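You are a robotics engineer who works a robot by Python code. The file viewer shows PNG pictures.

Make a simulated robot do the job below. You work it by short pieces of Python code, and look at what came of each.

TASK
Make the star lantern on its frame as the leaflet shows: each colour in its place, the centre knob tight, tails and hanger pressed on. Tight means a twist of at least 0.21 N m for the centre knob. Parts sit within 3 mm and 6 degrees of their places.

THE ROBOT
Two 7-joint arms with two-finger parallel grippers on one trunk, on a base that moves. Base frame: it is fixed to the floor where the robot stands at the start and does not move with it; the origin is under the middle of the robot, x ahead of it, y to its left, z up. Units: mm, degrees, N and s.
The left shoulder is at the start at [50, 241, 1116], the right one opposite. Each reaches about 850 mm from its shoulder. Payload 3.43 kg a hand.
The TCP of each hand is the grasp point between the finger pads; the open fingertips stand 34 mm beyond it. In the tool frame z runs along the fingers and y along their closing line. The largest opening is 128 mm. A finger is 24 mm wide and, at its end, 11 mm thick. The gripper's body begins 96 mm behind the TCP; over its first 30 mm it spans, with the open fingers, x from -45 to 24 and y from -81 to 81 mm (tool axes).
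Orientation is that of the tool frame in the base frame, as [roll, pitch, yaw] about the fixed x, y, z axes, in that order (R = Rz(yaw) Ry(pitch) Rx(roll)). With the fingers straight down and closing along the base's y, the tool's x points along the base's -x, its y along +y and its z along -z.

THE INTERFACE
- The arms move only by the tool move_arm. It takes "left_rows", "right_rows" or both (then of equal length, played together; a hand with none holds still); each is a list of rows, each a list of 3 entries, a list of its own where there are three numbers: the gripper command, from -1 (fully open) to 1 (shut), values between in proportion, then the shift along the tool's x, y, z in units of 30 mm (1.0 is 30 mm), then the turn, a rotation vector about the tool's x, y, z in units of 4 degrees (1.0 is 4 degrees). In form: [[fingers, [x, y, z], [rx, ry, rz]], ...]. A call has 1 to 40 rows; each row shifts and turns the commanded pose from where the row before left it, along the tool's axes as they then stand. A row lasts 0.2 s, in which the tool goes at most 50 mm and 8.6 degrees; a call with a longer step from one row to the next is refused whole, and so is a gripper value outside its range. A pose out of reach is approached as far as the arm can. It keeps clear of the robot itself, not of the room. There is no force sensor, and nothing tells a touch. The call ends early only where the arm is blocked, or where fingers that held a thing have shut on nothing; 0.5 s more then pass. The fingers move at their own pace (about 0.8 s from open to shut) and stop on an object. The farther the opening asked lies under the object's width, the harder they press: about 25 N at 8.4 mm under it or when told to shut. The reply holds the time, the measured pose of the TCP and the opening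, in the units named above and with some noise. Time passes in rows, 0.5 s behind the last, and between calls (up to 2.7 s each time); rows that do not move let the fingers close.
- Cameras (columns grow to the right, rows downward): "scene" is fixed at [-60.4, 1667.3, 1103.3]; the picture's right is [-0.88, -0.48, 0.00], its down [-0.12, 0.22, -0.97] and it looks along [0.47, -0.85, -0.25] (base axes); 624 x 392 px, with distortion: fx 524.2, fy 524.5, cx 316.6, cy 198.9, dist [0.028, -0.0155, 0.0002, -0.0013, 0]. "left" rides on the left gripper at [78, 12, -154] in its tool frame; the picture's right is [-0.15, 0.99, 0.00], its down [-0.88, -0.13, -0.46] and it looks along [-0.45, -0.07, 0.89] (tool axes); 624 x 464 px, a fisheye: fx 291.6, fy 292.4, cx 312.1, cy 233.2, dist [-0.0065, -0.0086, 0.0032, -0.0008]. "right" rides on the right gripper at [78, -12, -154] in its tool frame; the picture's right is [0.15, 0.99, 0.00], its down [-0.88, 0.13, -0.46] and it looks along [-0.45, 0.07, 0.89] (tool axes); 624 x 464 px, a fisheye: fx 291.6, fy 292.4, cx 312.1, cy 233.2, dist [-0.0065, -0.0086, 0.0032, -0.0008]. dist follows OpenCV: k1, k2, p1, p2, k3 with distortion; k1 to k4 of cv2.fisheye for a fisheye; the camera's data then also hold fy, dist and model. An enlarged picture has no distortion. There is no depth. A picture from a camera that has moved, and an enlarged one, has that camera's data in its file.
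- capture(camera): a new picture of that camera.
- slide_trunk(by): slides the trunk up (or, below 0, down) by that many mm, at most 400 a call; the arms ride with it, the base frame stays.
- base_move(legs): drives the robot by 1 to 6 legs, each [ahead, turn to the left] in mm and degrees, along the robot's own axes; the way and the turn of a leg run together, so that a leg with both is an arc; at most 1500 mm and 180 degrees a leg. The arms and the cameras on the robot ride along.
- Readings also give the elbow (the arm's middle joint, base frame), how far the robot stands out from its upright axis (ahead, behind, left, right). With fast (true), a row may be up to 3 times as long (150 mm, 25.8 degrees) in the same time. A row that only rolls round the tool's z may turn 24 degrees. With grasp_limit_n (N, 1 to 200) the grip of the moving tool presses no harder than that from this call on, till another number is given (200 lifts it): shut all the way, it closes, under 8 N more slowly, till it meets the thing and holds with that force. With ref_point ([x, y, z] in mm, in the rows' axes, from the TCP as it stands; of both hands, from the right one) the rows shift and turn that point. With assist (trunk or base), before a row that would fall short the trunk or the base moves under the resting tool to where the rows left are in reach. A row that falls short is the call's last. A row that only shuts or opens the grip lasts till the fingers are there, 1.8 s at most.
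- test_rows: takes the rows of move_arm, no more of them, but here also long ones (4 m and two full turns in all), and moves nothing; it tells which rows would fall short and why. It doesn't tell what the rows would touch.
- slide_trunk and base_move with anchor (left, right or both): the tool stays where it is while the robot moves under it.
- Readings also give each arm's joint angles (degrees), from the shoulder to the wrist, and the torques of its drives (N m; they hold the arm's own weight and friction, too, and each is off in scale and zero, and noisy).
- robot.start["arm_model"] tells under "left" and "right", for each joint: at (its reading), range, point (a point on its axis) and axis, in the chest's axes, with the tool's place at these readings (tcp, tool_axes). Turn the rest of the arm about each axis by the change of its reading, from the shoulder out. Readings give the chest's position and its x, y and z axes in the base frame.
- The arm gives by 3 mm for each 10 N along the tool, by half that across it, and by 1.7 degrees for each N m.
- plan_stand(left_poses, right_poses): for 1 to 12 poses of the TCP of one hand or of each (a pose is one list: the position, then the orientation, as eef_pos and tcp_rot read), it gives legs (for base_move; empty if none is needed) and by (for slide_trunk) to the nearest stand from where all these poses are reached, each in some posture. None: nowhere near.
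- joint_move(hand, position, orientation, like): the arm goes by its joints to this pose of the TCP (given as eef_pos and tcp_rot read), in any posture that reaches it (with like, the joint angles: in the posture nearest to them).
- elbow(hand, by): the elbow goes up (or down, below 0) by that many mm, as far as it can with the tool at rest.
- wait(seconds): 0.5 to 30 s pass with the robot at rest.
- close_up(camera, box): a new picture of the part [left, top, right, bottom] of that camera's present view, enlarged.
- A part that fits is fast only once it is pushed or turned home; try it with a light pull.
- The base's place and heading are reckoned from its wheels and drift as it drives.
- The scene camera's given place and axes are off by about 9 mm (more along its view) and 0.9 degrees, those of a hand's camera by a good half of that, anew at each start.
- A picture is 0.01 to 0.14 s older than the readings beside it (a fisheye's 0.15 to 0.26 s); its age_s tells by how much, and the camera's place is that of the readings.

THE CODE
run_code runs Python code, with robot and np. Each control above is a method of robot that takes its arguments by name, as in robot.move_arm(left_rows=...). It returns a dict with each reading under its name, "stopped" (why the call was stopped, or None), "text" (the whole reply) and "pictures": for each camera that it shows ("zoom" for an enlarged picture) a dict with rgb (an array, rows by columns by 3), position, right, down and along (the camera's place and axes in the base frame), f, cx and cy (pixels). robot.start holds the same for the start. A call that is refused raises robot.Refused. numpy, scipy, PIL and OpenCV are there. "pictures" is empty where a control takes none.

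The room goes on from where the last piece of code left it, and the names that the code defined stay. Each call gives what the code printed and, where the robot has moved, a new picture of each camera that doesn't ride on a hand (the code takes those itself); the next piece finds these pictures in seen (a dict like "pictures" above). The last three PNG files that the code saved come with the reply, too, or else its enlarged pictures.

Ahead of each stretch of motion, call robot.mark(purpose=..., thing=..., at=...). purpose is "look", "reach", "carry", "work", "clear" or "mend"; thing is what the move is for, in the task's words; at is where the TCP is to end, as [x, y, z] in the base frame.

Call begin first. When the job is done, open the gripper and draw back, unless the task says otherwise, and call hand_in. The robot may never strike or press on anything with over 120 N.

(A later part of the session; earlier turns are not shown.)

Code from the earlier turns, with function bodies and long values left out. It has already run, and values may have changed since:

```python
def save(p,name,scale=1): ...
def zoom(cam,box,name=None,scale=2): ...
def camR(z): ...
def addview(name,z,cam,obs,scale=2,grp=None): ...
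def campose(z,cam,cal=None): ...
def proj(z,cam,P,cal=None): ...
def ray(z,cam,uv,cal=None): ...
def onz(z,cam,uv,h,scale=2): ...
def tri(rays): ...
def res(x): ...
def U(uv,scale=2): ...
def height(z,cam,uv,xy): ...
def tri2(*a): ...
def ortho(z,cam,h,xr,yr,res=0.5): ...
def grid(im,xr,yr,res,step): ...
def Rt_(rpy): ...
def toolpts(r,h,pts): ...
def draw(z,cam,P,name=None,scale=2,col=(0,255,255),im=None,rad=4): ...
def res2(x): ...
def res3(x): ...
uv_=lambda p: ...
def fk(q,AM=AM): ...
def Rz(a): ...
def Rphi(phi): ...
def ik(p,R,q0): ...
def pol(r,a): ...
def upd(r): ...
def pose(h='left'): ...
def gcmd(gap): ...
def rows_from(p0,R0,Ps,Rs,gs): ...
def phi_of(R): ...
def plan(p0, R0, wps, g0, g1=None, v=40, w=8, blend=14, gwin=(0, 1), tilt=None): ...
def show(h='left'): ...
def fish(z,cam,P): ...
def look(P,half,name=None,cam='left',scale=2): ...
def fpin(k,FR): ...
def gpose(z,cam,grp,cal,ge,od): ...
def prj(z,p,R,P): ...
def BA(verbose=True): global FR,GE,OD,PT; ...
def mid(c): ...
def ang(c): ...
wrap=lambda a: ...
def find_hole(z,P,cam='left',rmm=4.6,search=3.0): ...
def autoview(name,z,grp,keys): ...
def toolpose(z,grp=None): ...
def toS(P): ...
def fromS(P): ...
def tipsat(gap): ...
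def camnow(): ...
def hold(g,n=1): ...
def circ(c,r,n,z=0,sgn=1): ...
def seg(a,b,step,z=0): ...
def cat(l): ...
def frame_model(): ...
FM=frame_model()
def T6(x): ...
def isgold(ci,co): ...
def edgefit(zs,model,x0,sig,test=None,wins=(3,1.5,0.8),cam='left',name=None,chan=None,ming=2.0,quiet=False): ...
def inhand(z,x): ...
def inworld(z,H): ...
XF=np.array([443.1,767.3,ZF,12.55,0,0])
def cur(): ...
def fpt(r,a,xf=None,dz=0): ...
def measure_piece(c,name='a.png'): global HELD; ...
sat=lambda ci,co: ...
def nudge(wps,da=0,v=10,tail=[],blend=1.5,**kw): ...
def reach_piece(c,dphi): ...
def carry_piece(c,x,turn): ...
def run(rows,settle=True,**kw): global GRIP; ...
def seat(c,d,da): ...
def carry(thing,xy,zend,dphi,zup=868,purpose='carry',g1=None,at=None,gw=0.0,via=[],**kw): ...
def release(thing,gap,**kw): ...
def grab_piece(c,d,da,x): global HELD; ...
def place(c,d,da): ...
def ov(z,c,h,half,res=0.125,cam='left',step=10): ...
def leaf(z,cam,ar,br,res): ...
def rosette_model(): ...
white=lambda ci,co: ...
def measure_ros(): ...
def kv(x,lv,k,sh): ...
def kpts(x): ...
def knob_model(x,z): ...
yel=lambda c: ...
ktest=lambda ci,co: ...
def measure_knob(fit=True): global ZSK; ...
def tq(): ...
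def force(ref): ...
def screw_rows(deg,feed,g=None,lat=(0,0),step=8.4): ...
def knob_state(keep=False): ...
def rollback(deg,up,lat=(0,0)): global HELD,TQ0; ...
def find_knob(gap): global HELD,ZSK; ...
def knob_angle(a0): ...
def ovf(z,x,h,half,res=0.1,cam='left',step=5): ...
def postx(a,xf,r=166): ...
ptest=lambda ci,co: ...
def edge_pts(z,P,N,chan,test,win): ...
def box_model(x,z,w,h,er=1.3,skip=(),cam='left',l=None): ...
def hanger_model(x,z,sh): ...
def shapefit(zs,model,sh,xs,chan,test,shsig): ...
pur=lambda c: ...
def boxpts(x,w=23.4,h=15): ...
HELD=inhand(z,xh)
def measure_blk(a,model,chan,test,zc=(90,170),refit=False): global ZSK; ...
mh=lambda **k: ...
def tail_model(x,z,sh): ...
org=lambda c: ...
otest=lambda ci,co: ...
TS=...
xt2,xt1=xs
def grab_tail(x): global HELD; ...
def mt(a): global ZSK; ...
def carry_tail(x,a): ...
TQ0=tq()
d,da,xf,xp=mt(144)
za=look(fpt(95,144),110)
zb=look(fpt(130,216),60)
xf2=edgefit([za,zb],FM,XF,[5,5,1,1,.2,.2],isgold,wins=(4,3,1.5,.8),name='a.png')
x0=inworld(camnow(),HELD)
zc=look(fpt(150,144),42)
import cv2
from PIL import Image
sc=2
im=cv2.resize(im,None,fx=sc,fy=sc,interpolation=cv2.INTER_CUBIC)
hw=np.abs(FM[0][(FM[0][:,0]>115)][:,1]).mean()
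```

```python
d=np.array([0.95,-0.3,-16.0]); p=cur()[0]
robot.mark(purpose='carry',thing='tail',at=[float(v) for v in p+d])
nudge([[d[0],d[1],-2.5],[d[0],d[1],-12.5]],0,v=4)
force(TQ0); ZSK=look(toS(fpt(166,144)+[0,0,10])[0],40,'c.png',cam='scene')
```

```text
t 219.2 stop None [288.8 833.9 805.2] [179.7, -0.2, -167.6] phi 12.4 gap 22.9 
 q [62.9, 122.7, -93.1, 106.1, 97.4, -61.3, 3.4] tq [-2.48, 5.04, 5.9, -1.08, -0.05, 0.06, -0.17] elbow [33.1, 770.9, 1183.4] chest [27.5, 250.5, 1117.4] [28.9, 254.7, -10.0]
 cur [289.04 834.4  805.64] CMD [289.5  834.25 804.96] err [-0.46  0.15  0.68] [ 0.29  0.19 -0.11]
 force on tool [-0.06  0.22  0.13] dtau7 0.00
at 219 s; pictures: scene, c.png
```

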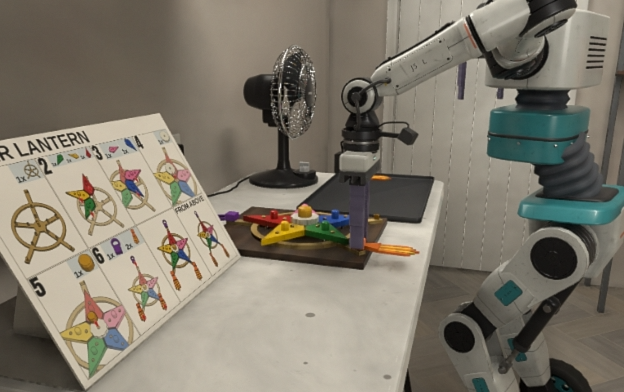

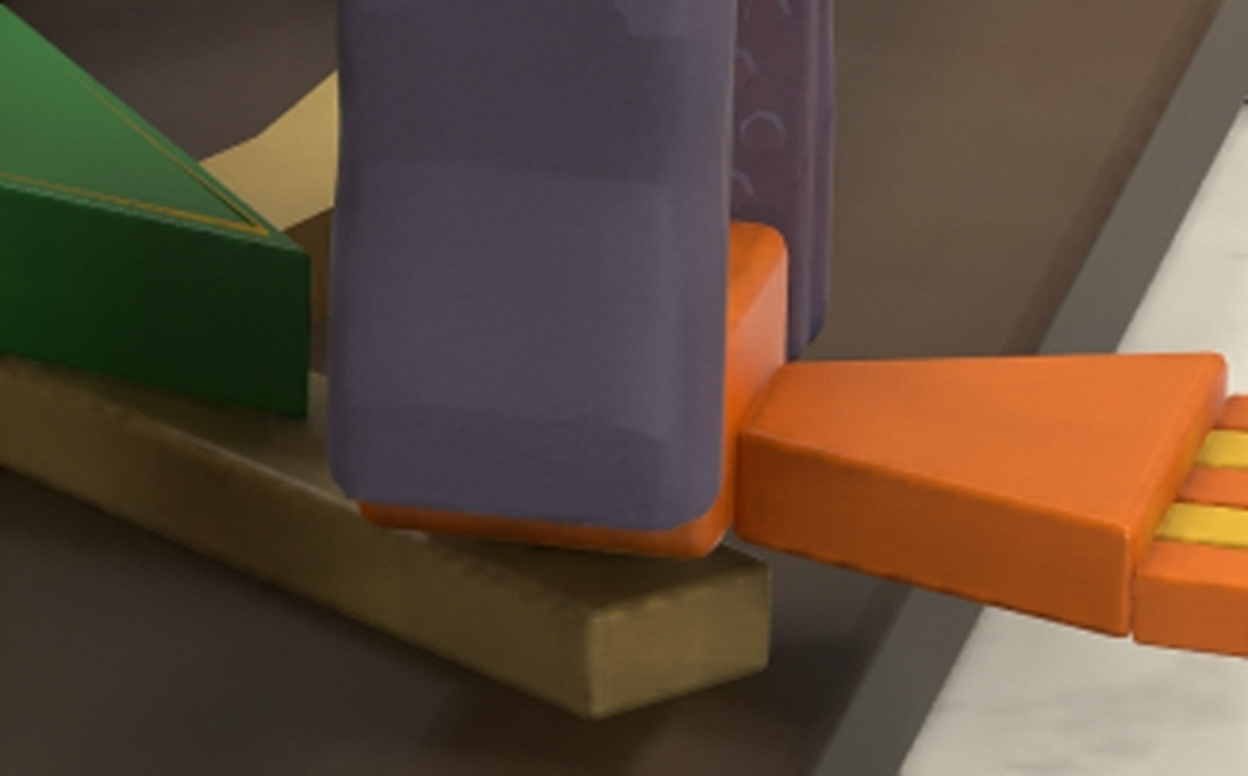

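```python
p=cur()[0]; robot.mark(purpose='work',thing='tail',at=[float(v) for v in p+[0,0,-3.5]])
nudge([[0,0,-12.5]],0,v=4)
force(TQ0); ZP=look(toS(fpt(166,144)+[0,0,10])[0],40,'c.png',cam='scene')
```

```text
t 220.9 stop None [289.1 832.6 802.4] [179.8, 0.1, -167.5] phi 12.5 gap 22.9 
 q [62.9, 122.3, -93.9, 105.4, 97.6, -60.4, 3.0] tq [-3.1, 0.84, 2.17, -0.63, -0.32, 1.51, -0.1] elbow [34.7, 768.9, 1181.9] chest [26.5, 249.9, 1117.6] [28.9, 254.7, -10.0]
 cur [289.09 833.1  802.64] CMD [289.53 834.18 792.46] err [-0.44 -1.08 10.18] [ 0.23 -0.05  0.02]
 force on tool [-5.15 -1.8  21.78] dtau7 0.07
at 221 s; pictures: scene, c.png
```

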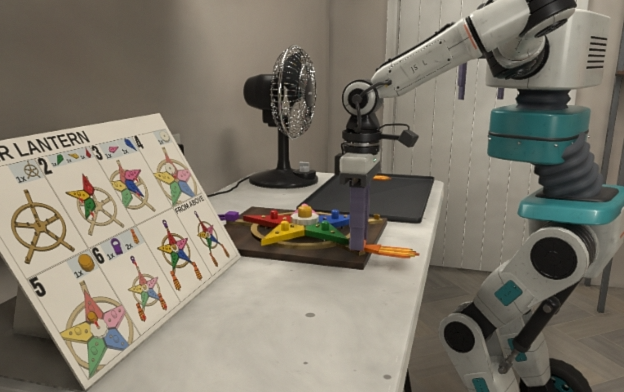

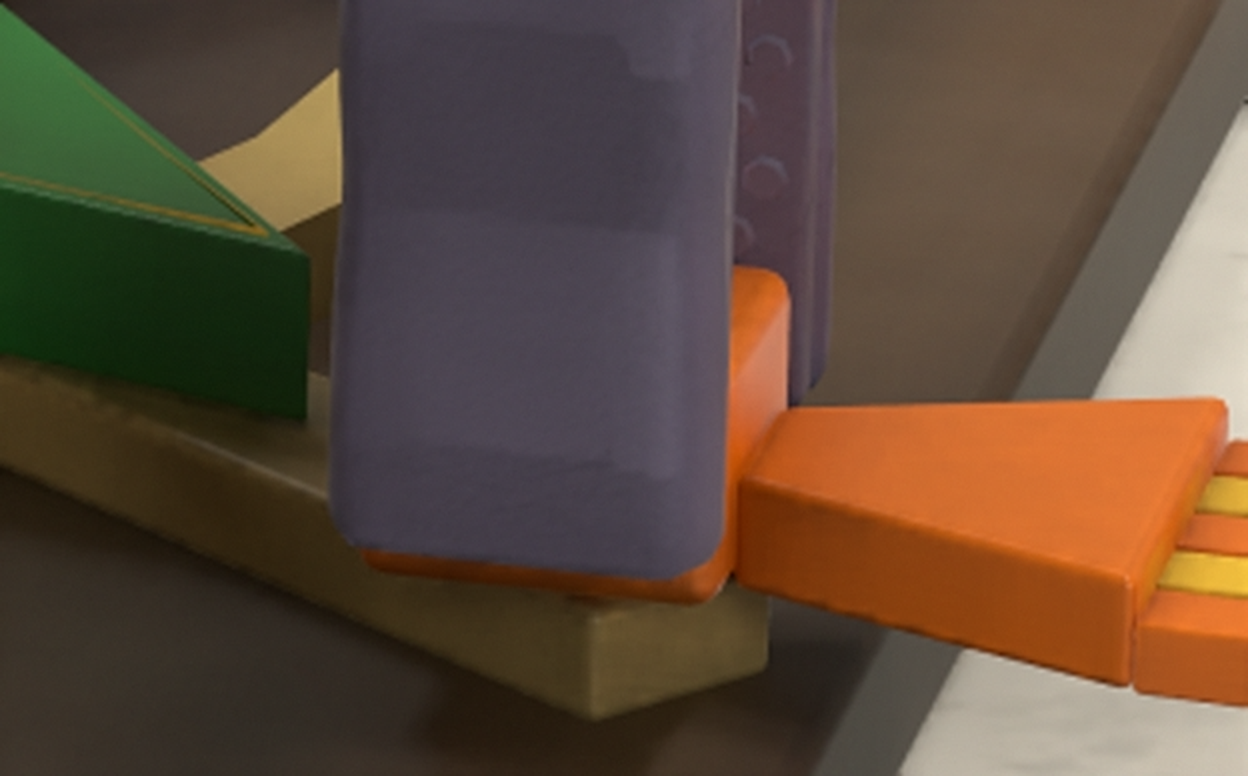

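```python
p=cur()[0]; robot.mark(purpose='work',thing='tail',at=[float(v) for v in p+[0,0,2]])
nudge([[0,0,12.6]],0,v=5)
force(TQ0); ZQ=look(toS(fpt(166,144)+[0,0,10])[0],40,'c.png',cam='scene')
```

```text
t 222.6 stop None [289.2 835.2 805.5] [179.5, -0.1, -167.7] phi 12.3 gap 22.9 
 q [63.9, 122.8, -93.4, 106.0, 96.8, -62.0, 3.4] tq [-2.64, 5.73, 7.07, -1.42, -0.29, 0.27, -0.05] elbow [33.2, 771.0, 1180.4] chest [27.0, 251.9, 1113.8] [28.9, 254.7, -10.0]
 cur [289.01 834.93 805.55] CMD [289.54 834.24 805.06] err [-0.52  0.69  0.49] [ 0.43  0.3  -0.16]
 force on tool [-0.63 -0.77 -2.68] dtau7 0.12
at 223 s; pictures: scene, c.png
```

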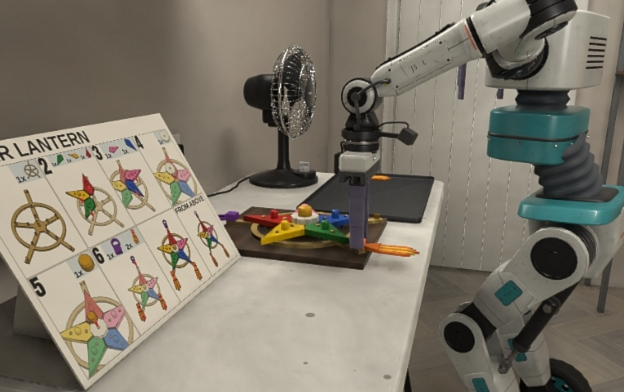

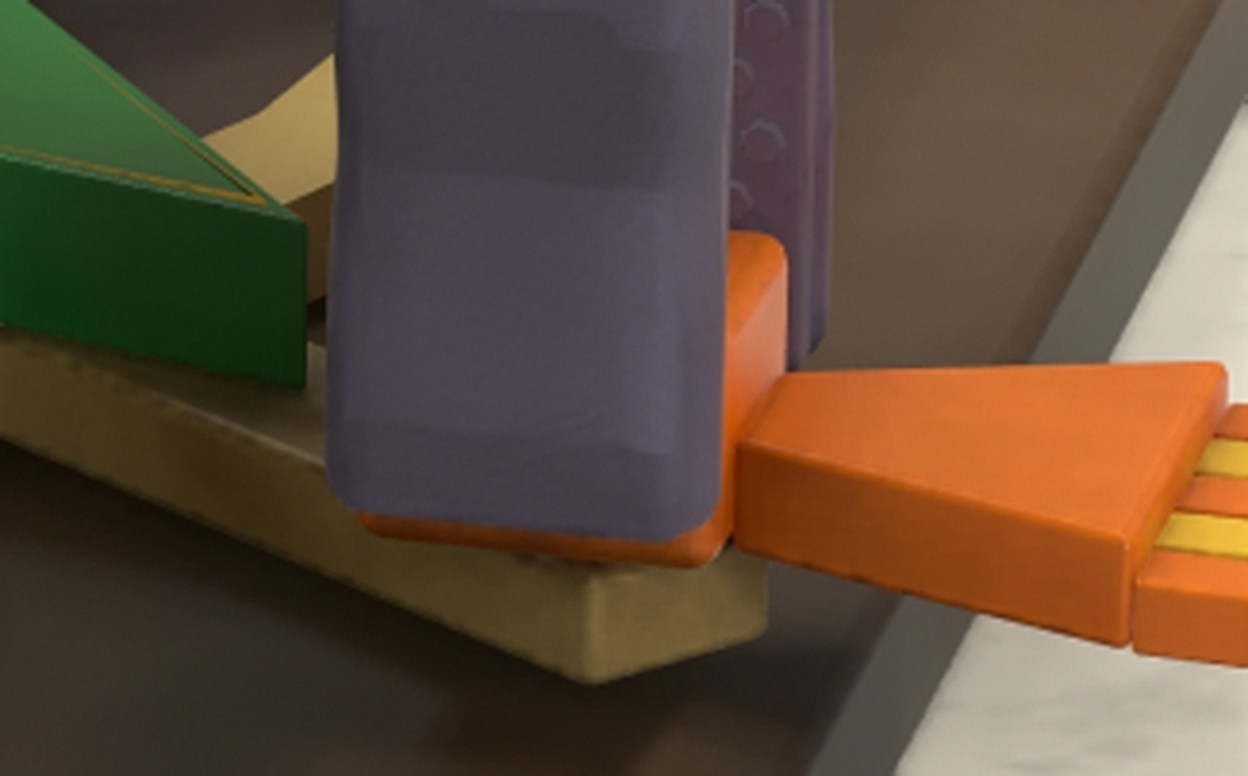

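```python
p=cur()[0]; robot.mark(purpose='work',thing='tail',at=[float(v) for v in p+[0,0,-3]])
nudge([[0,0,-3.6]],0,v=4,settle=False)
release('tail',35)
force(TQ0); ZQ=look(toS(fpt(166,144)+[0,0,10])[0],40,'c.png',cam='scene')
z2=look(toS(np.array(xt2[:3])+[-30,-8,10])[0],90,'b.png',cam='scene'); print(xt2)
```

```text
t 223.5 stop None [288.8 836.1 802.7] [179.8, 0.1, -167.7] phi 12.3 gap 22.9 
 q [64.0, 122.7, -94.1, 105.8, 97.0, -61.3, 3.0] tq [-2.91, 4.02, 5.97, -1.41, -0.21, 0.29, -0.08] elbow [32.1, 772.8, 1181.5] chest [26.8, 251.8, 1113.8] [28.9, 254.7, -10.0]
 cur [288.54 835.96 802.83] CMD [289.56 834.21 801.46] err [-1.02  1.75  1.38] [ 0.21 -0.08 -0.18]
t 224.3 stop None [288.9 836.3 802.9] [179.7, 0.1, -167.2] phi 12.8 gap 34.9 
 q [64.0, 122.7, -94.1, 105.8, 97.0, -61.3, 3.4] tq [-2.95, 4.37, 5.98, -1.21, -0.08, 0.04, -0.09] elbow [32.1, 772.8, 1181.5] chest [26.9, 251.8, 1113.8] [28.9, 254.7, -10.0]
 cur [288.87 835.87 802.66] CMD [289.56 834.21 801.46] err [-0.69  1.66  1.2 ] [ 0.26 -0.05  0.33]
 force on tool [-0.04  0.1   0.39] dtau7 0.08
[581.46 212.38 743.9   15.51   0.     0.  ]
at 224 s; pictures: scene, c.png, b.png
```

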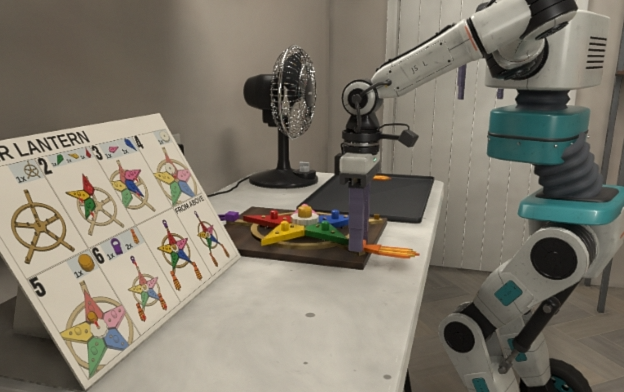

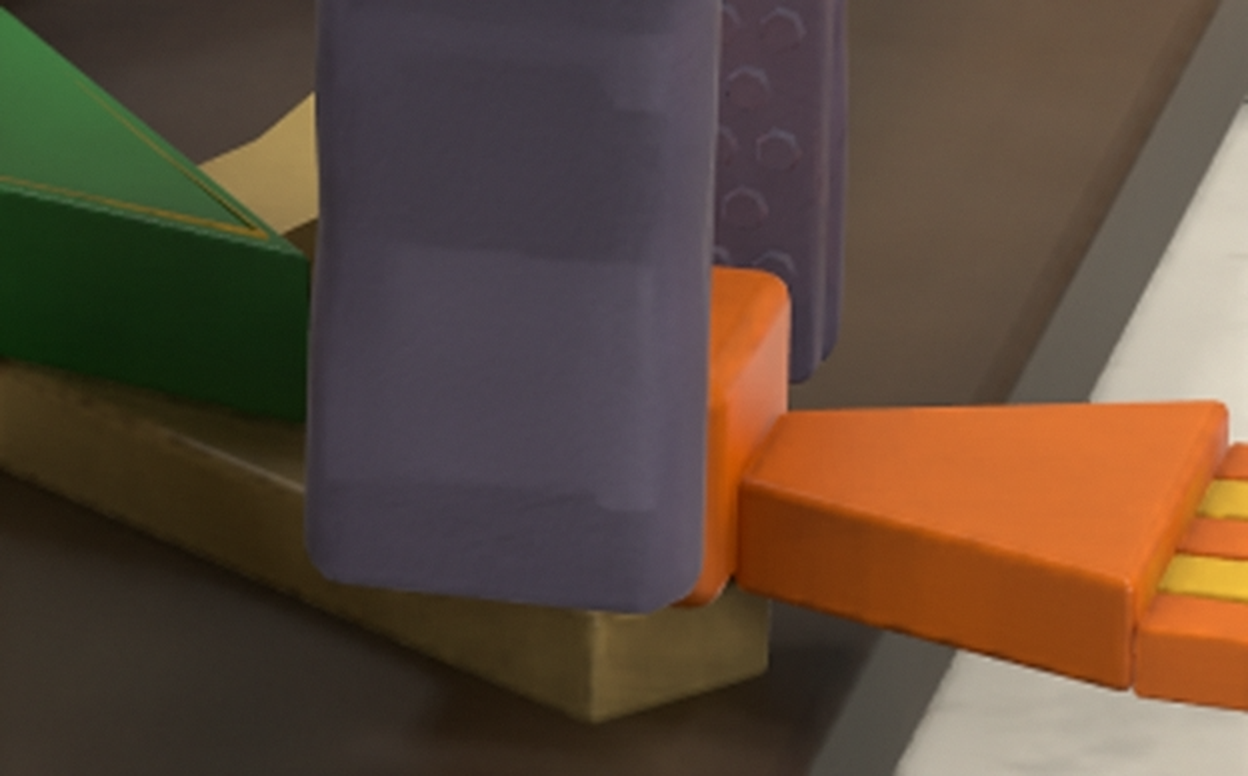

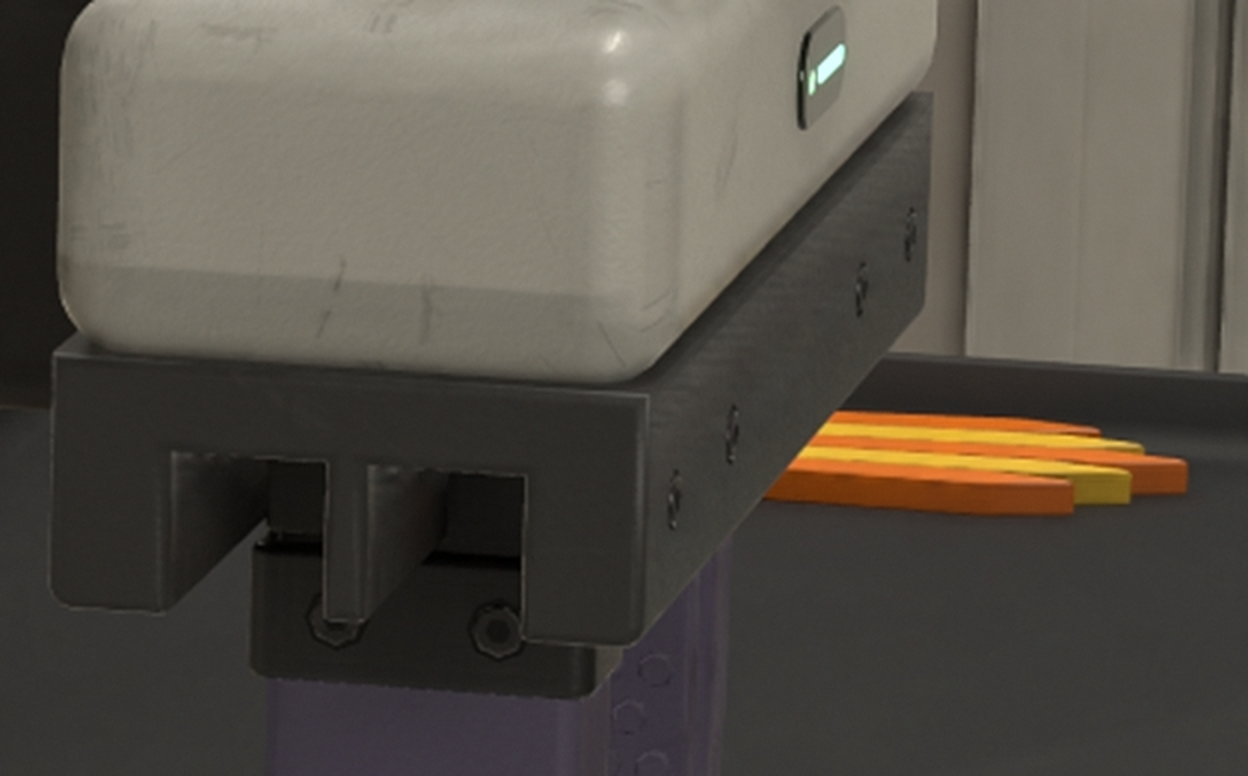

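```python
carry('tail',xt2,808,xt2[3]-phi_of(cur()[1]),zup=855,purpose='reach',at=[xt2[0],xt2[1],783])
x=np.array(xt2); z=look(x[:3]+[-35,-8,5],62); x=edgefit([z],tail_model(x,z,TS),x,[4,4,1,5,.2,.2],otest,wins=(4,2,1,.6),chan=org,name='b.png',ming=1)
zs_=look(toS(x[:3]+[-10,-8,15])[0],60,'c.png',cam='scene')
```

```text
rows 22
t 229.8 stop None [576.8 210.4 806.7] [-179.9, -0.4, -164.8] phi 15.2 gap 34.9 
 q [73.7, 10.2, -75.5, 64.0, 70.9, -93.0, 76.3] tq [15.11, -1.06, 6.09, 2.05, -0.03, 0.1, -0.16] elbow [416.4, 465.6, 1034.0] chest [26.9, 251.8, 1113.6] [28.9, 254.7, -10.0]
 cur [577.21 210.26 806.59] CMD [581.46 212.38 808.  ] err [-4.26 -2.12 -1.41] [-0.14  0.33 -0.29]
fit [581.5  211.82 744.56  15.37   0.09   0.04] n 130 med 0.16 sd [0.19 0.04 0.4  0.04 0.17 0.19]
at 230 s; pictures: scene, b.png, c.png
```

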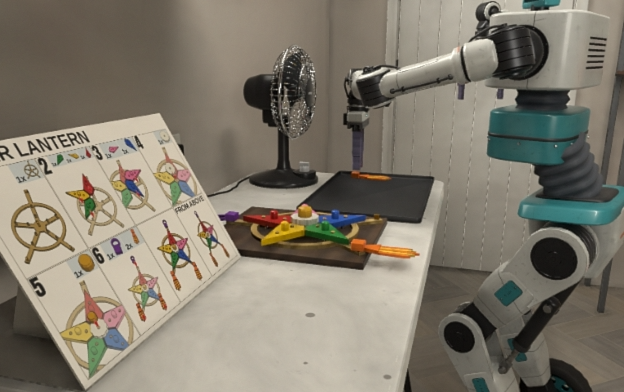

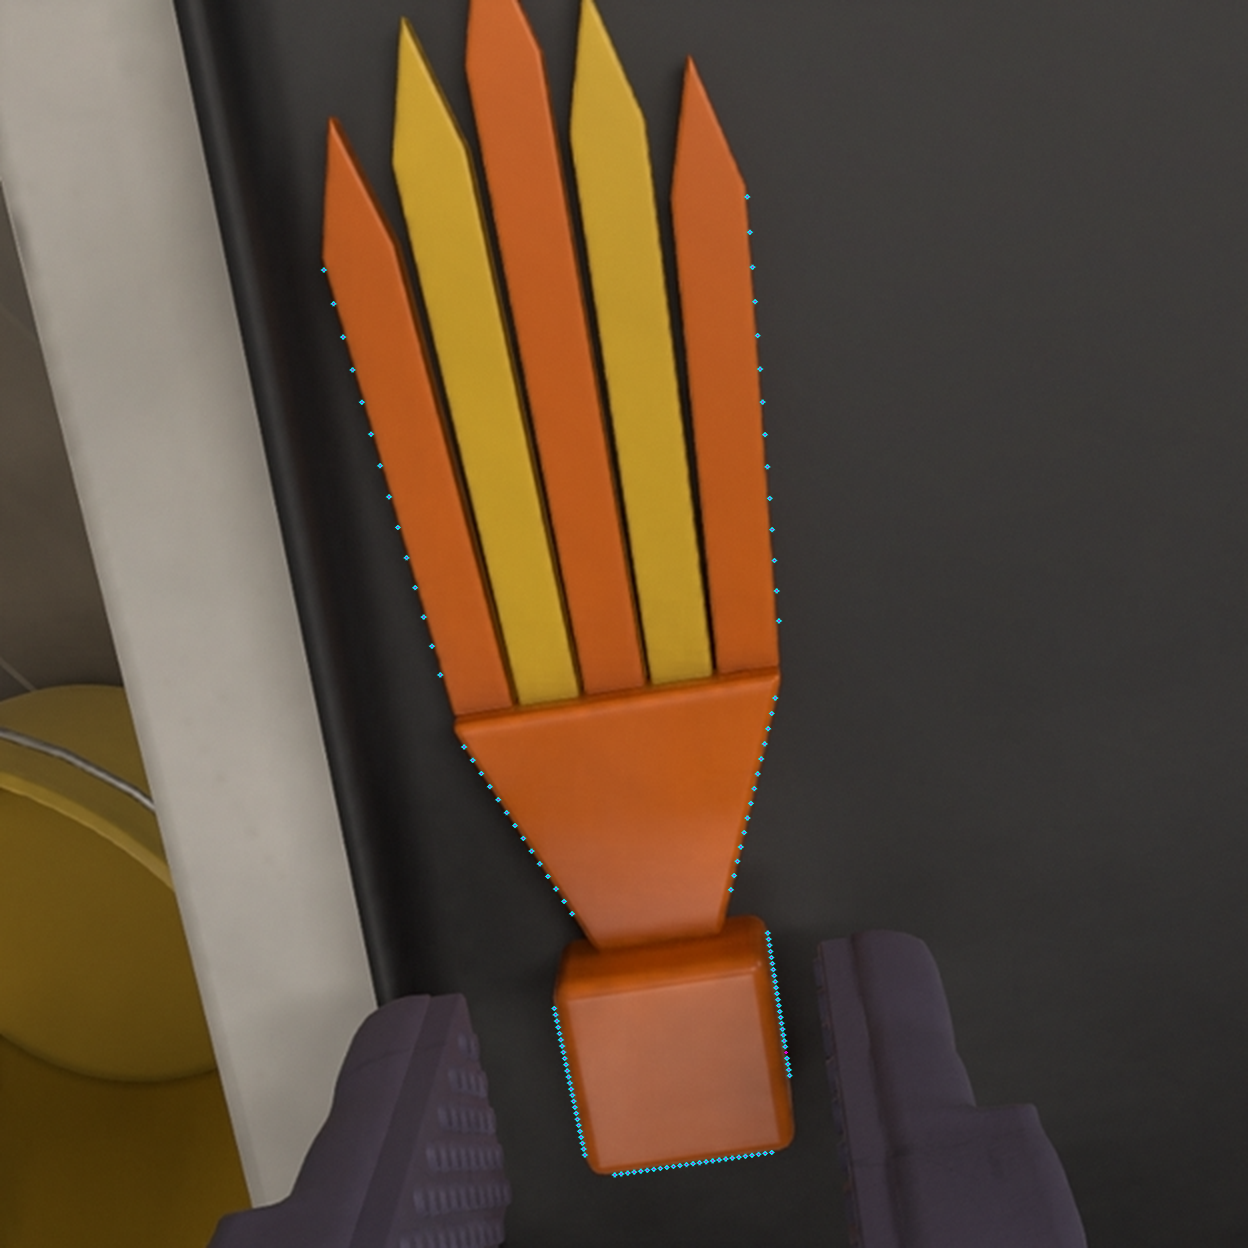

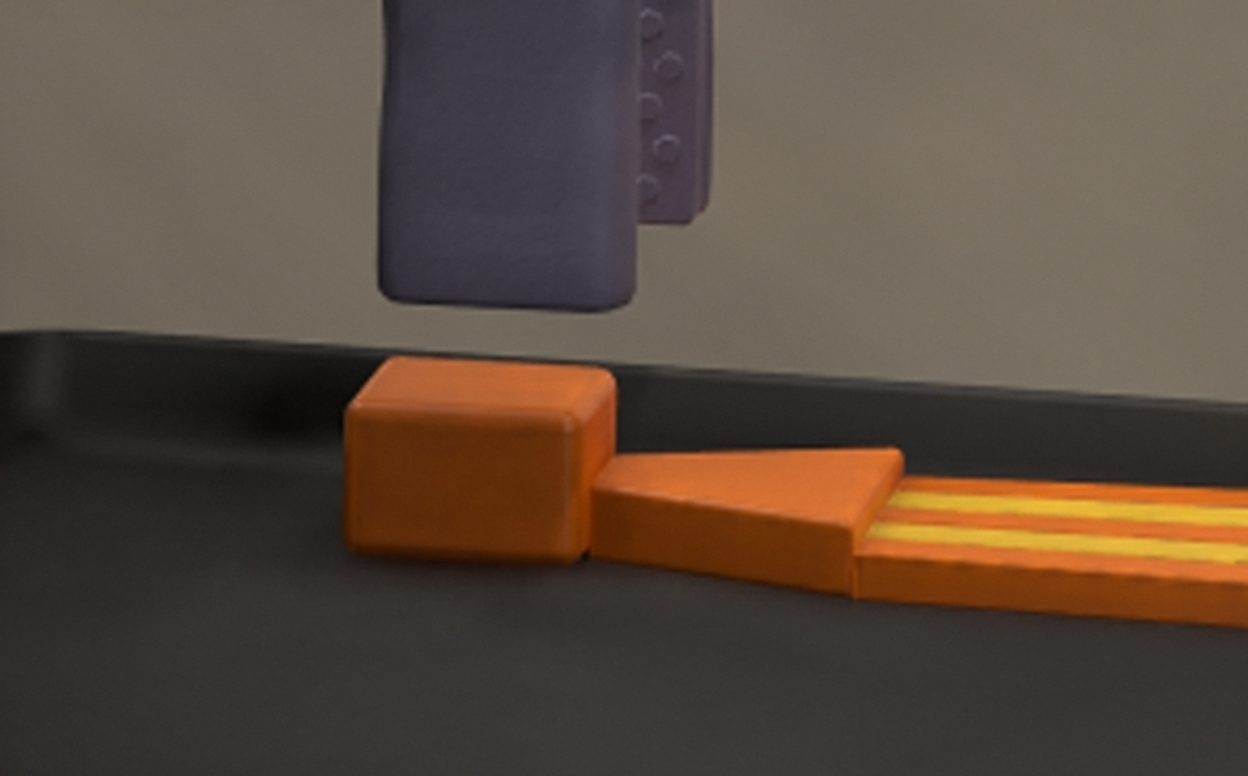

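```python
from PIL import Image
zz=look(x[:3]+[-10,-20,5],50)
xx=np.array(x); xx[2]=744.0
im=ovf({**zz,'rgb':np.clip((zz['rgb']/255.)**0.55*255*1.15,0,255)},xx,7,50)
Image.fromarray(im).save('a.png')
print(HELD[1], TS)
```

```text
[ 0.55  0.04 39.95] [23.89 16.14  8.86 16.66 18.17 20.84]
at 230 s; pictures: a.png
```

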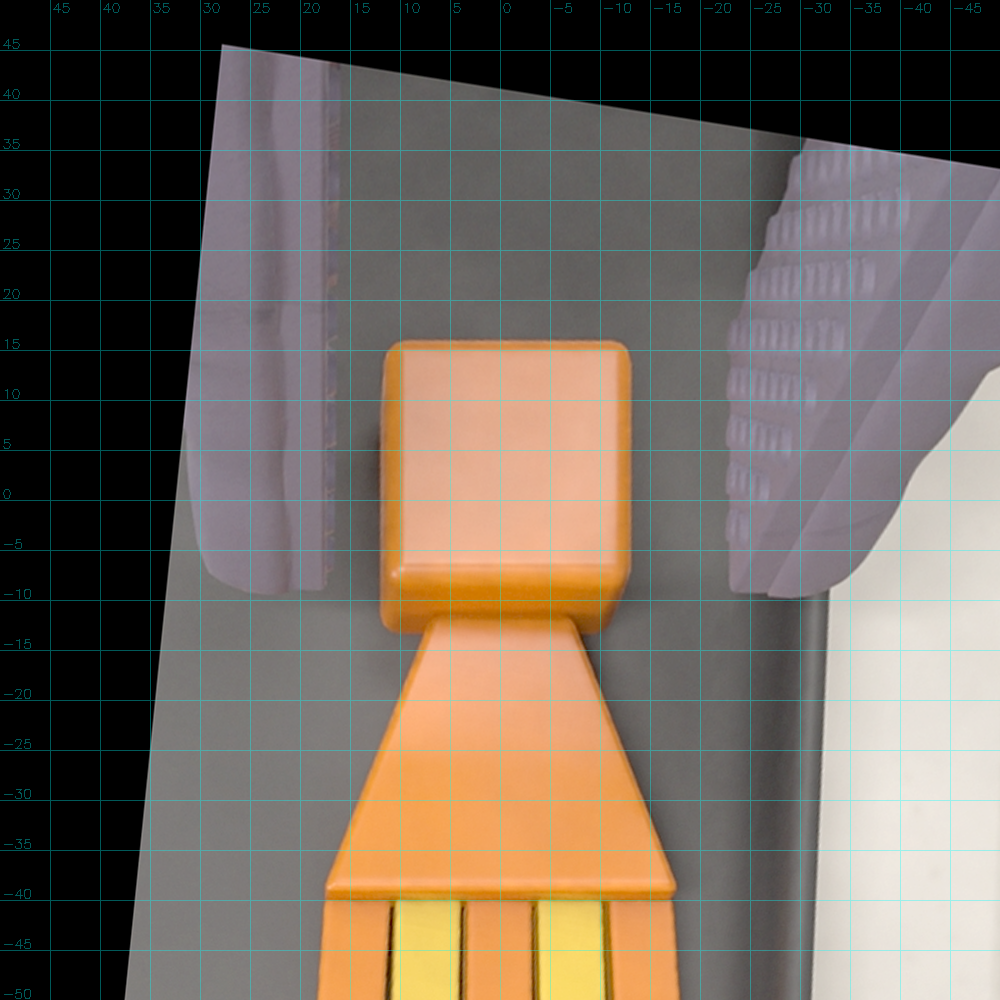

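```python
GRIP=gcmd(31); x[2]=744.4
robot.mark(purpose='reach',thing='tail',at=[float(v) for v in x[:3]+[0,0,39]])
x=grab_tail(x); print(x)
zs_=look(toS(x[:3]+[-10,-8,15])[0],60,'c.png',cam='scene'); zz=look(x[:3]+[-35,-8,5],62,'b.png')
```

```text
t 231.9 stop None [583.3 212.4 784.9] [180.0, 0.1, -164.8] phi 15.2 gap 22.9 
 q [72.0, 9.5, -76.3, 61.6, 69.2, -90.7, 74.9] tq [15.26, -2.14, 5.57, 1.95, -0.07, 0.08, -0.19] elbow [415.3, 460.7, 1024.7] chest [26.9, 251.8, 1113.6] [28.9, 254.7, -10.0]
 cur [582.5  212.16 784.59] CMD [585.46 214.13 784.95] err [-2.97 -1.97 -0.36] [-0.04  0.19 -0.43]
fit [580.96 211.94 743.8   15.69  -0.05   0.19] n 108 med 0.27 sd [0.22 0.06 0.41 0.06 0.19 0.18]
[ 0.8   0.19 40.49]
[580.96 211.94 743.8   15.69  -0.05   0.19]
at 232 s; pictures: scene, c.png, b.png
```

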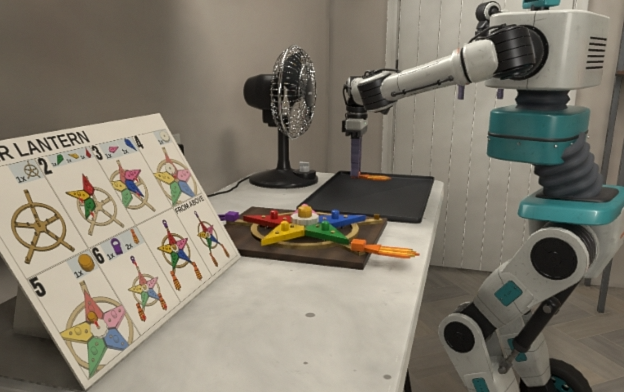

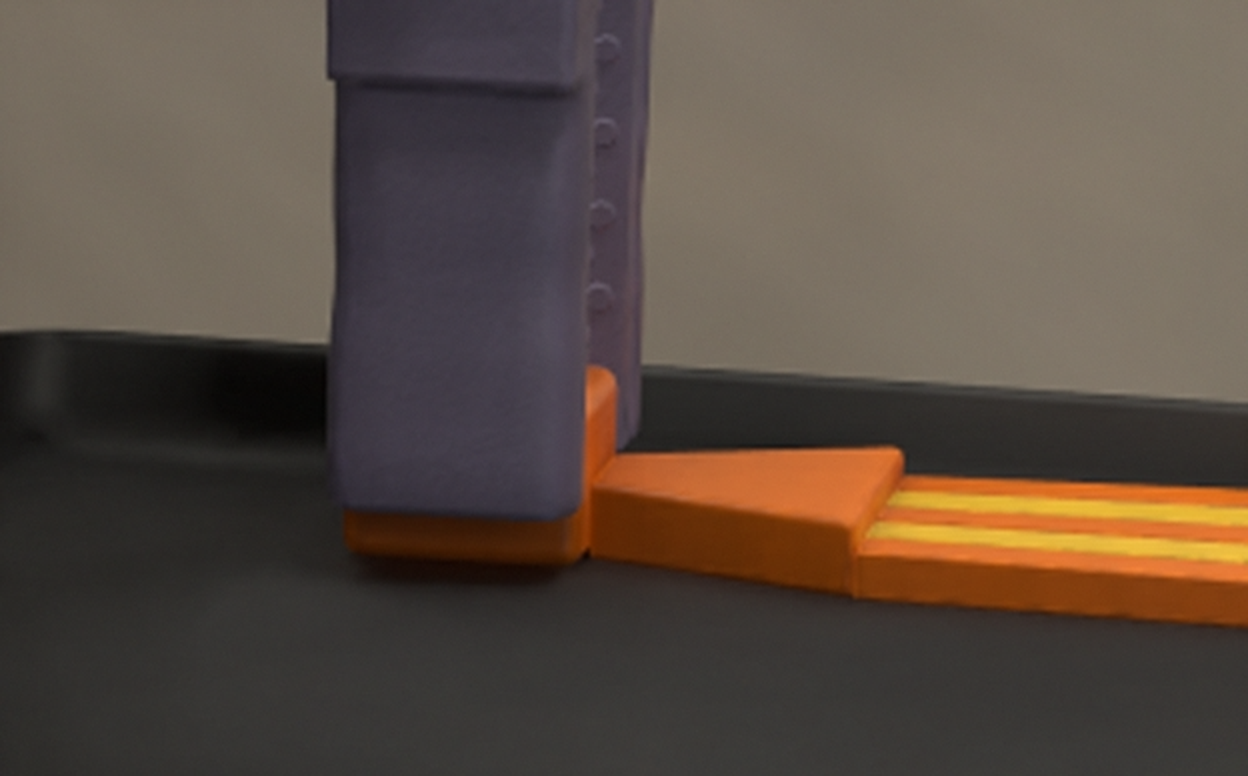

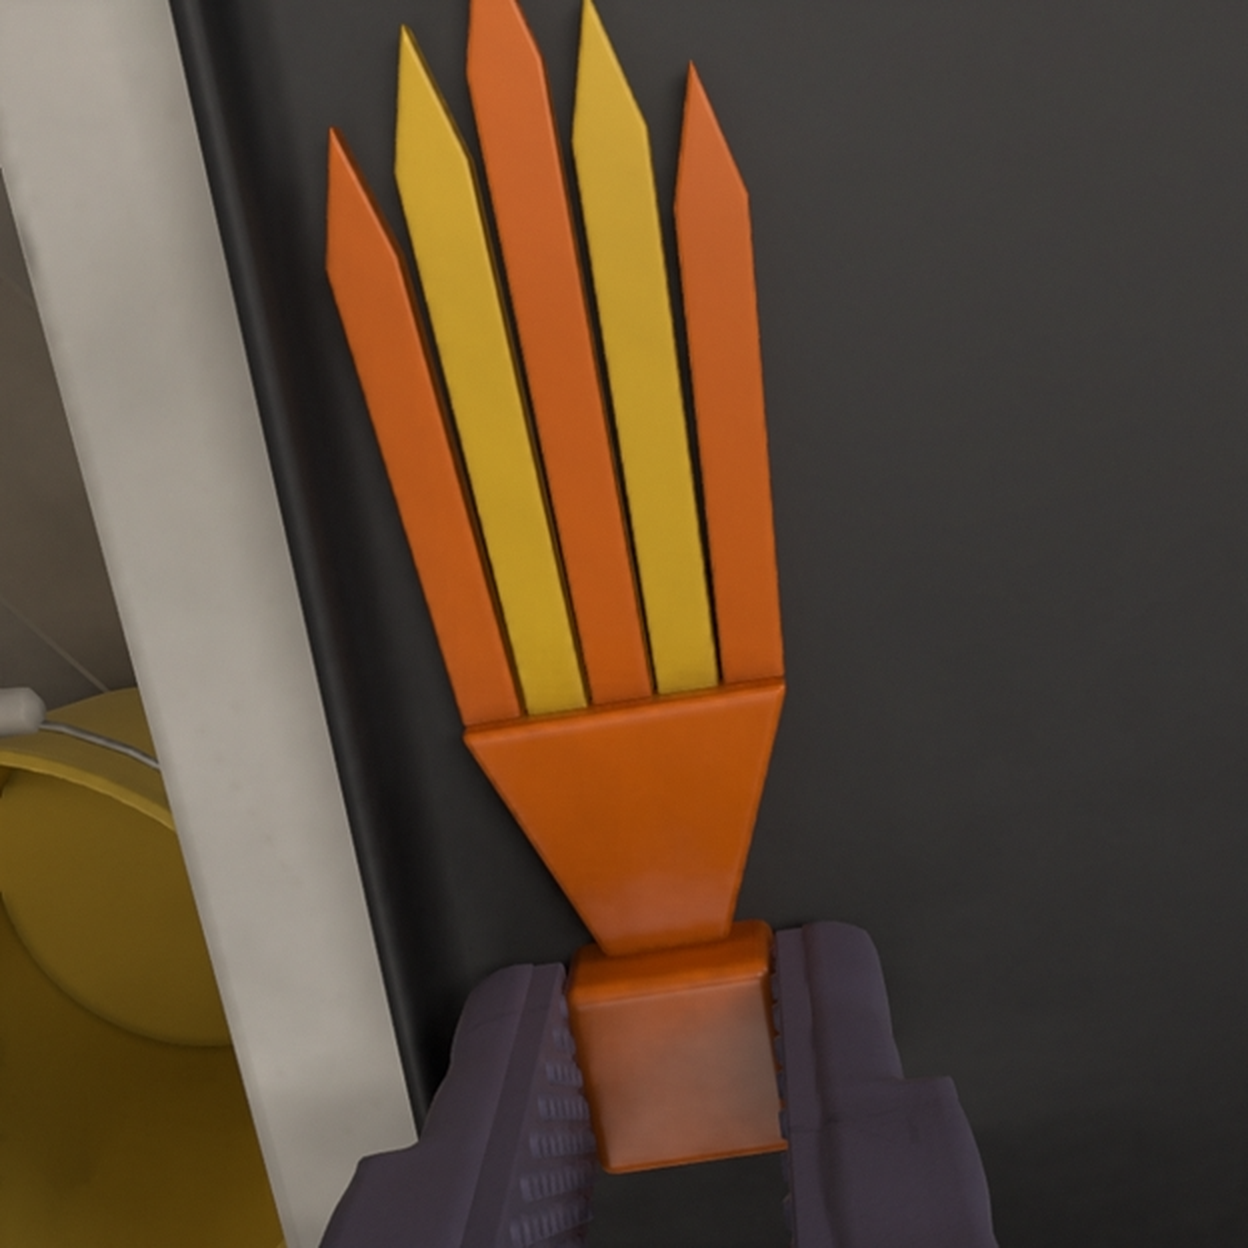

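```python
t=fpt(166,216); dphi=XF[3]-x[3]; off=Rphi(phi_of(cur()[1])+dphi)@HELD[1]
carry('tail',t-off,(t-off)[2]+15,dphi,zup=840,at=t-off)
TQ0=tq()
d,da,xf,xp=mt(216)
```

```text
rows 16
t 236.1 stop None [332.2 641.7 818.3] [179.8, -0.1, -167.5] phi 12.5 gap 22.9 
 q [55.9, 110.9, -78.2, 134.0, 84.1, -67.5, 48.0] tq [0.46, 4.41, 5.16, 0.08, -0.09, 0.04, -0.15] elbow [94.6, 785.1, 1170.3] chest [27.2, 251.8, 1116.9] [28.9, 254.7, -10.0]
 cur [331.97 641.18 818.37] CMD [331.35 644.06 817.99] err [ 0.62 -2.88  0.38] [0.08 0.13 0.43]
fit [330.89 640.63 777.48  13.06   0.01   0.15] n 108 med 0.36 sd [0.15 0.07 0.27 0.06 0.25 0.23]
fit [440.52 766.9  762.57  11.7   -0.01  -0.02] n 60 med 0.10 sd [0.21 0.11 0.56 0.09 0.18 0.18]
in-hand change [ 0.06 -0.03 -0.47 -0.02  0.11 -0.29] 
to go [ -2.04   3.47 -15.38] turn -1.36 tilt vs frame [-0.09  0.46] along scene right 0.52
at 236 s; pictures: scene, b.png, a.png, c.png
```

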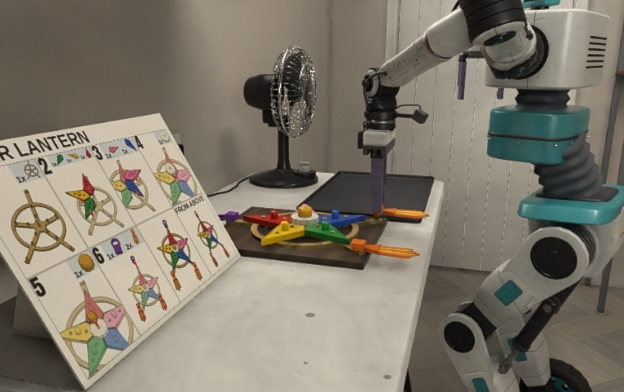

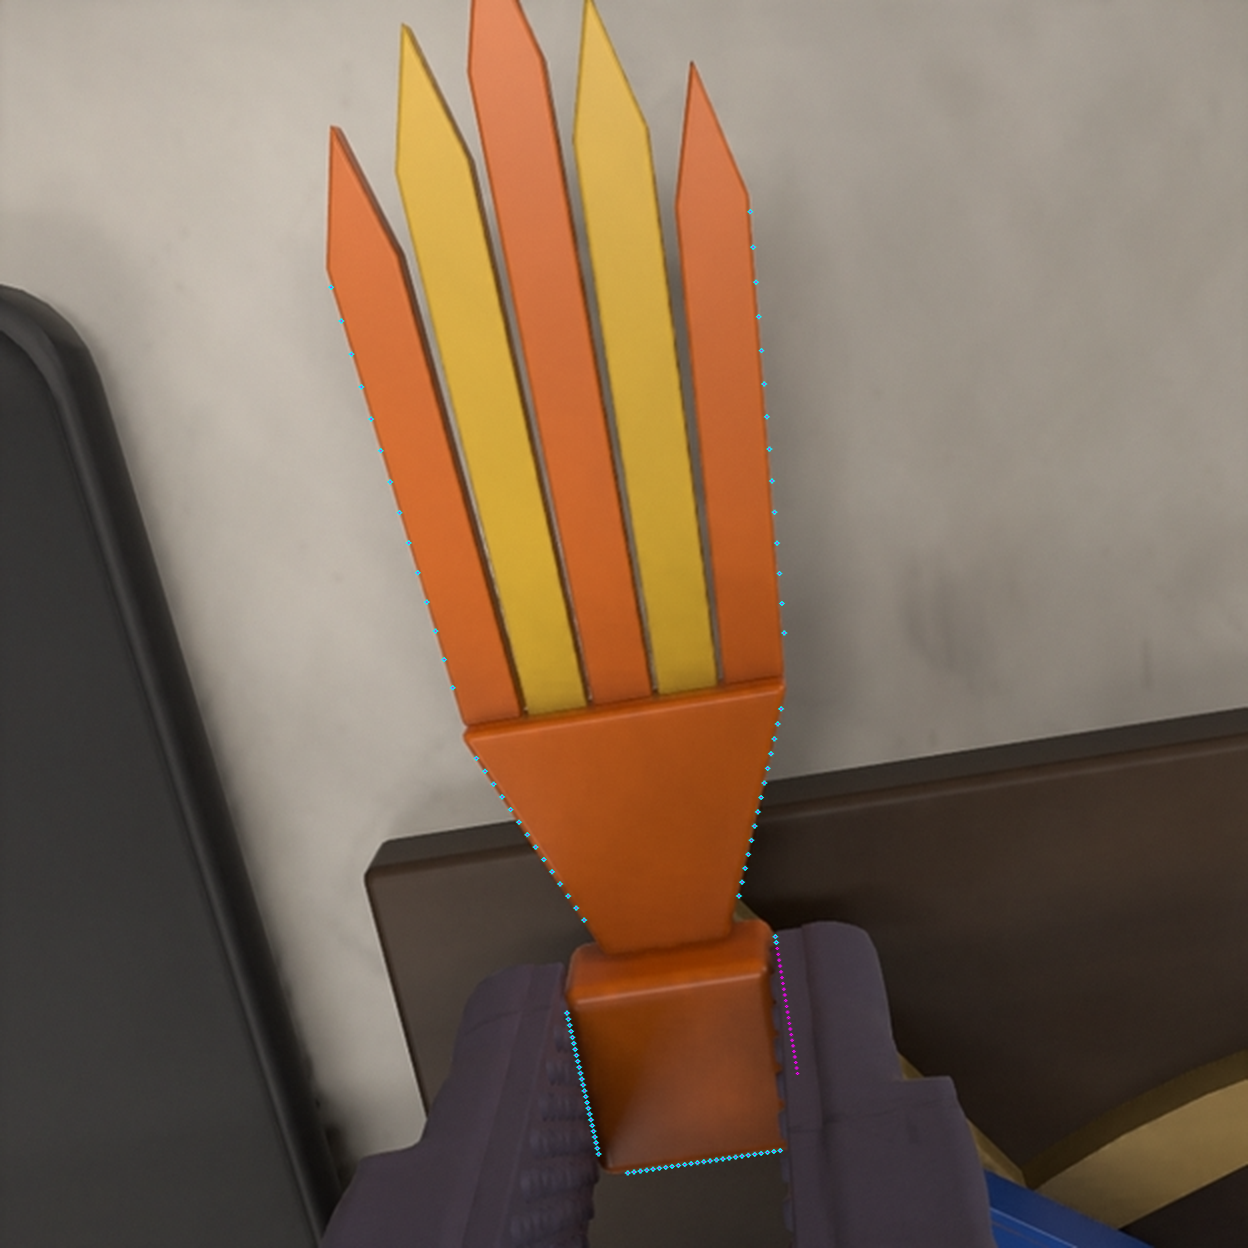

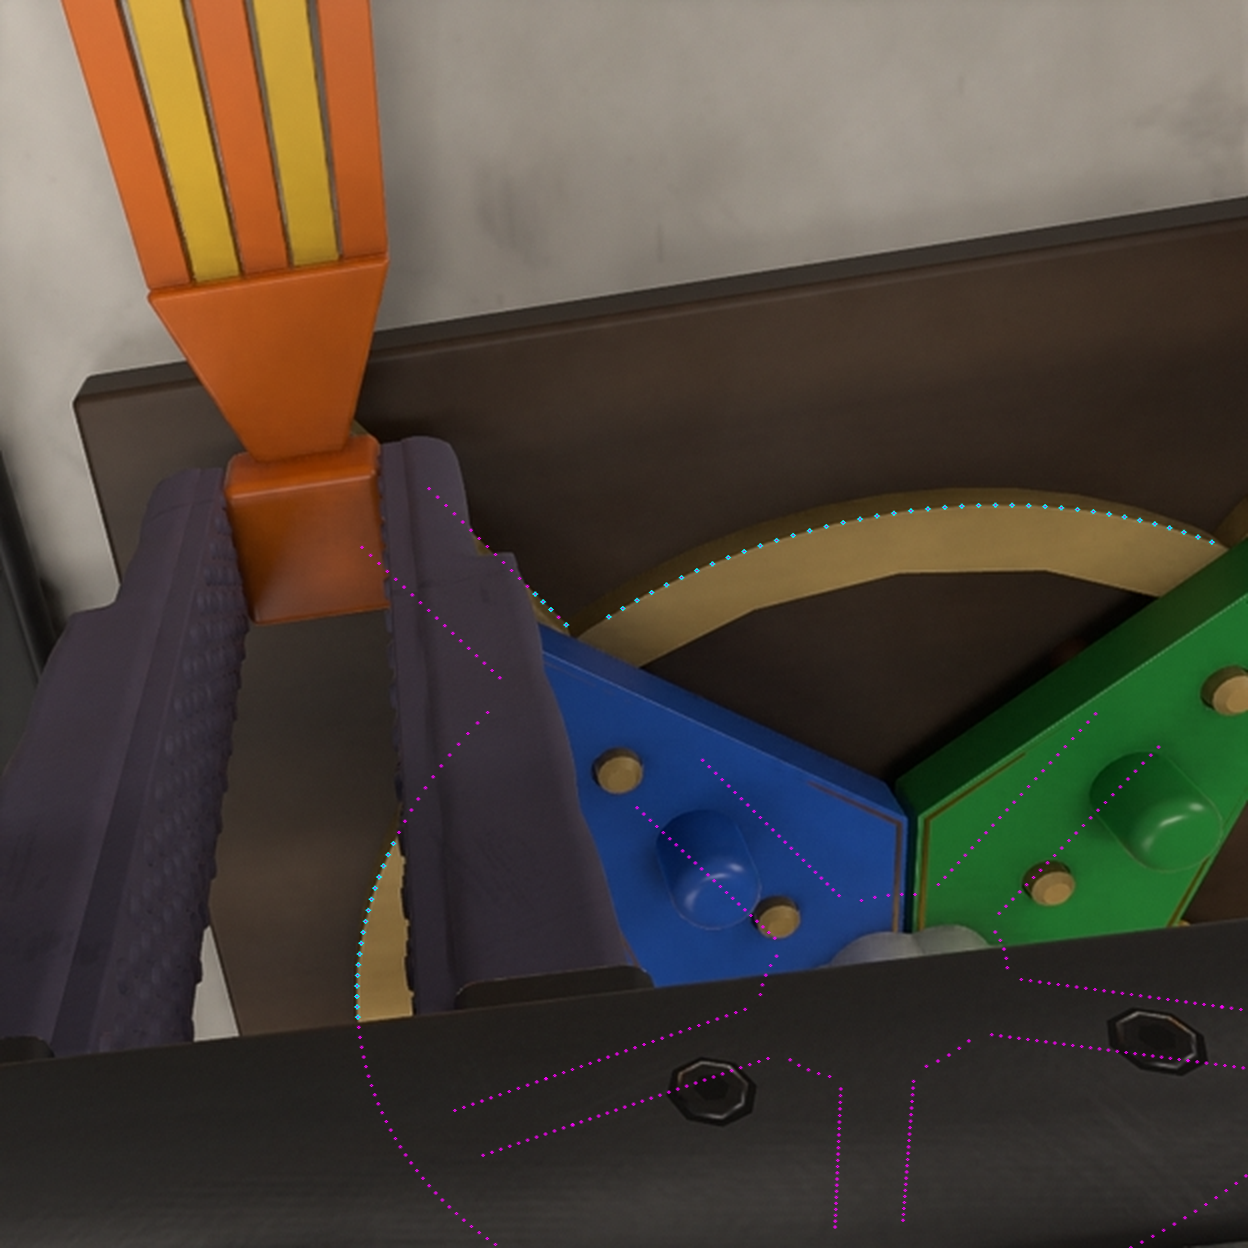

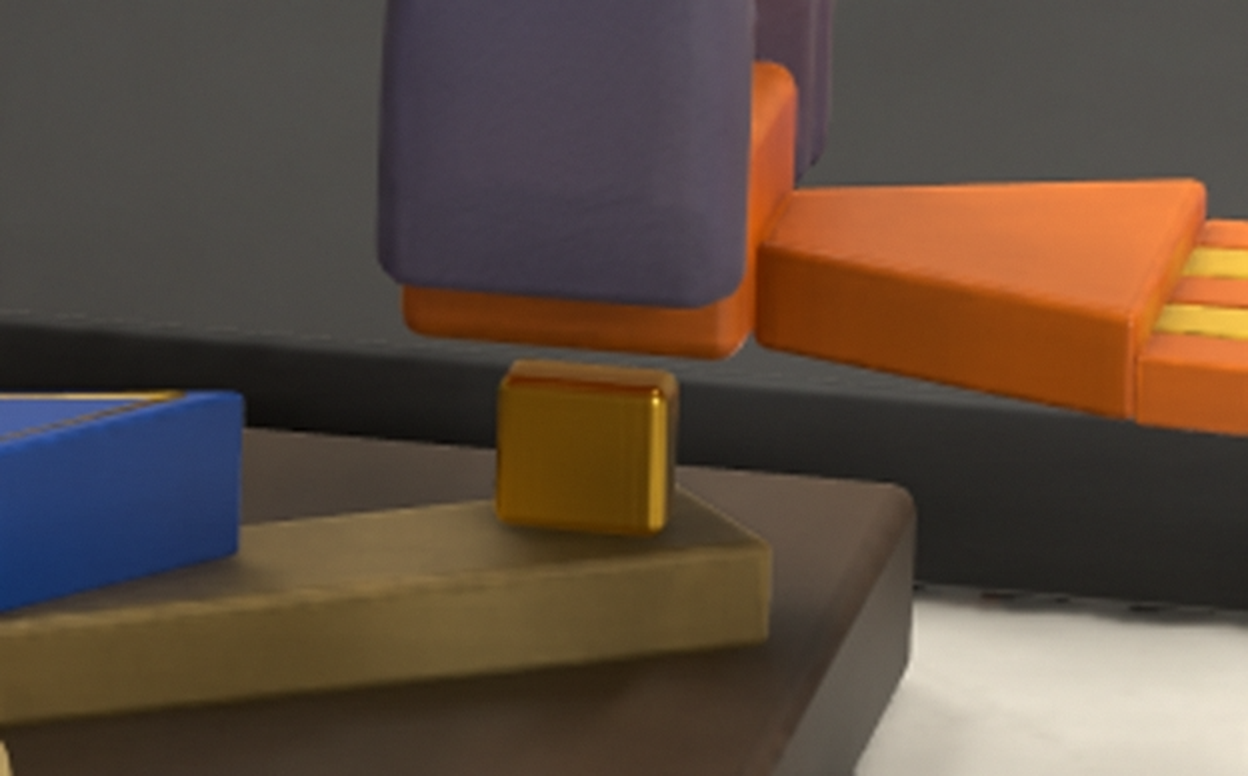

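```python
za=look(fpt(95,216),110); zb=look(fpt(125,144),60)
ang=np.degrees(np.arctan2(FM[0][:,1],FM[0][:,0]))%360; rr=np.hypot(FM[0][:,0],FM[0][:,1])
keep=~((np.abs(ang-216)<8)&(rr>107))
xf2=edgefit([zb,za],(FM[0][keep],FM[1][keep]),XF,[5,5,1,1,.2,.2],isgold,wins=(4,3,1.5,.8),name='b.png')
x0=inworld(camnow(),HELD); d2=fpt(166,216,xf2)-x0[:3]; print(d2,d2[:2]@[-.93,-.36])
zc=look(fpt(140,216),42)
im=np.clip((zc['rgb'].astype(float)/255)**0.6*255*1.2,0,255).astype(np.uint8)
sc=2; im=cv2.resize(im,None,fx=sc,fy=sc,interpolation=cv2.INTER_CUBIC)
for x_,col in ((xf,(255,0,255)),(xf2,(0,255,255))):
    a=np.radians(216+x_[3]); n=np.array([-np.sin(a),np.cos(a),0])
    P=np.array([fpt(r,216,x_)+sg*hw*n for r in range(110,180,3) for sg in (1,-1)])
    for u,v in proj(zc,'left',P): cv2.circle(im,(int((u+.5)*sc),int((v+.5)*sc)),2,col,-1)
Image.fromarray(im).save('a.png')
```

```text
fit [440.58 766.89 762.48  12.78   0.02  -0.  ] n 109 med 0.11 sd [0.08 0.12 0.32 0.06 0.09 0.15]
[  0.36   1.36 -15.5 ] -0.8299231994936992
at 236 s; pictures: b.png, a.png
```

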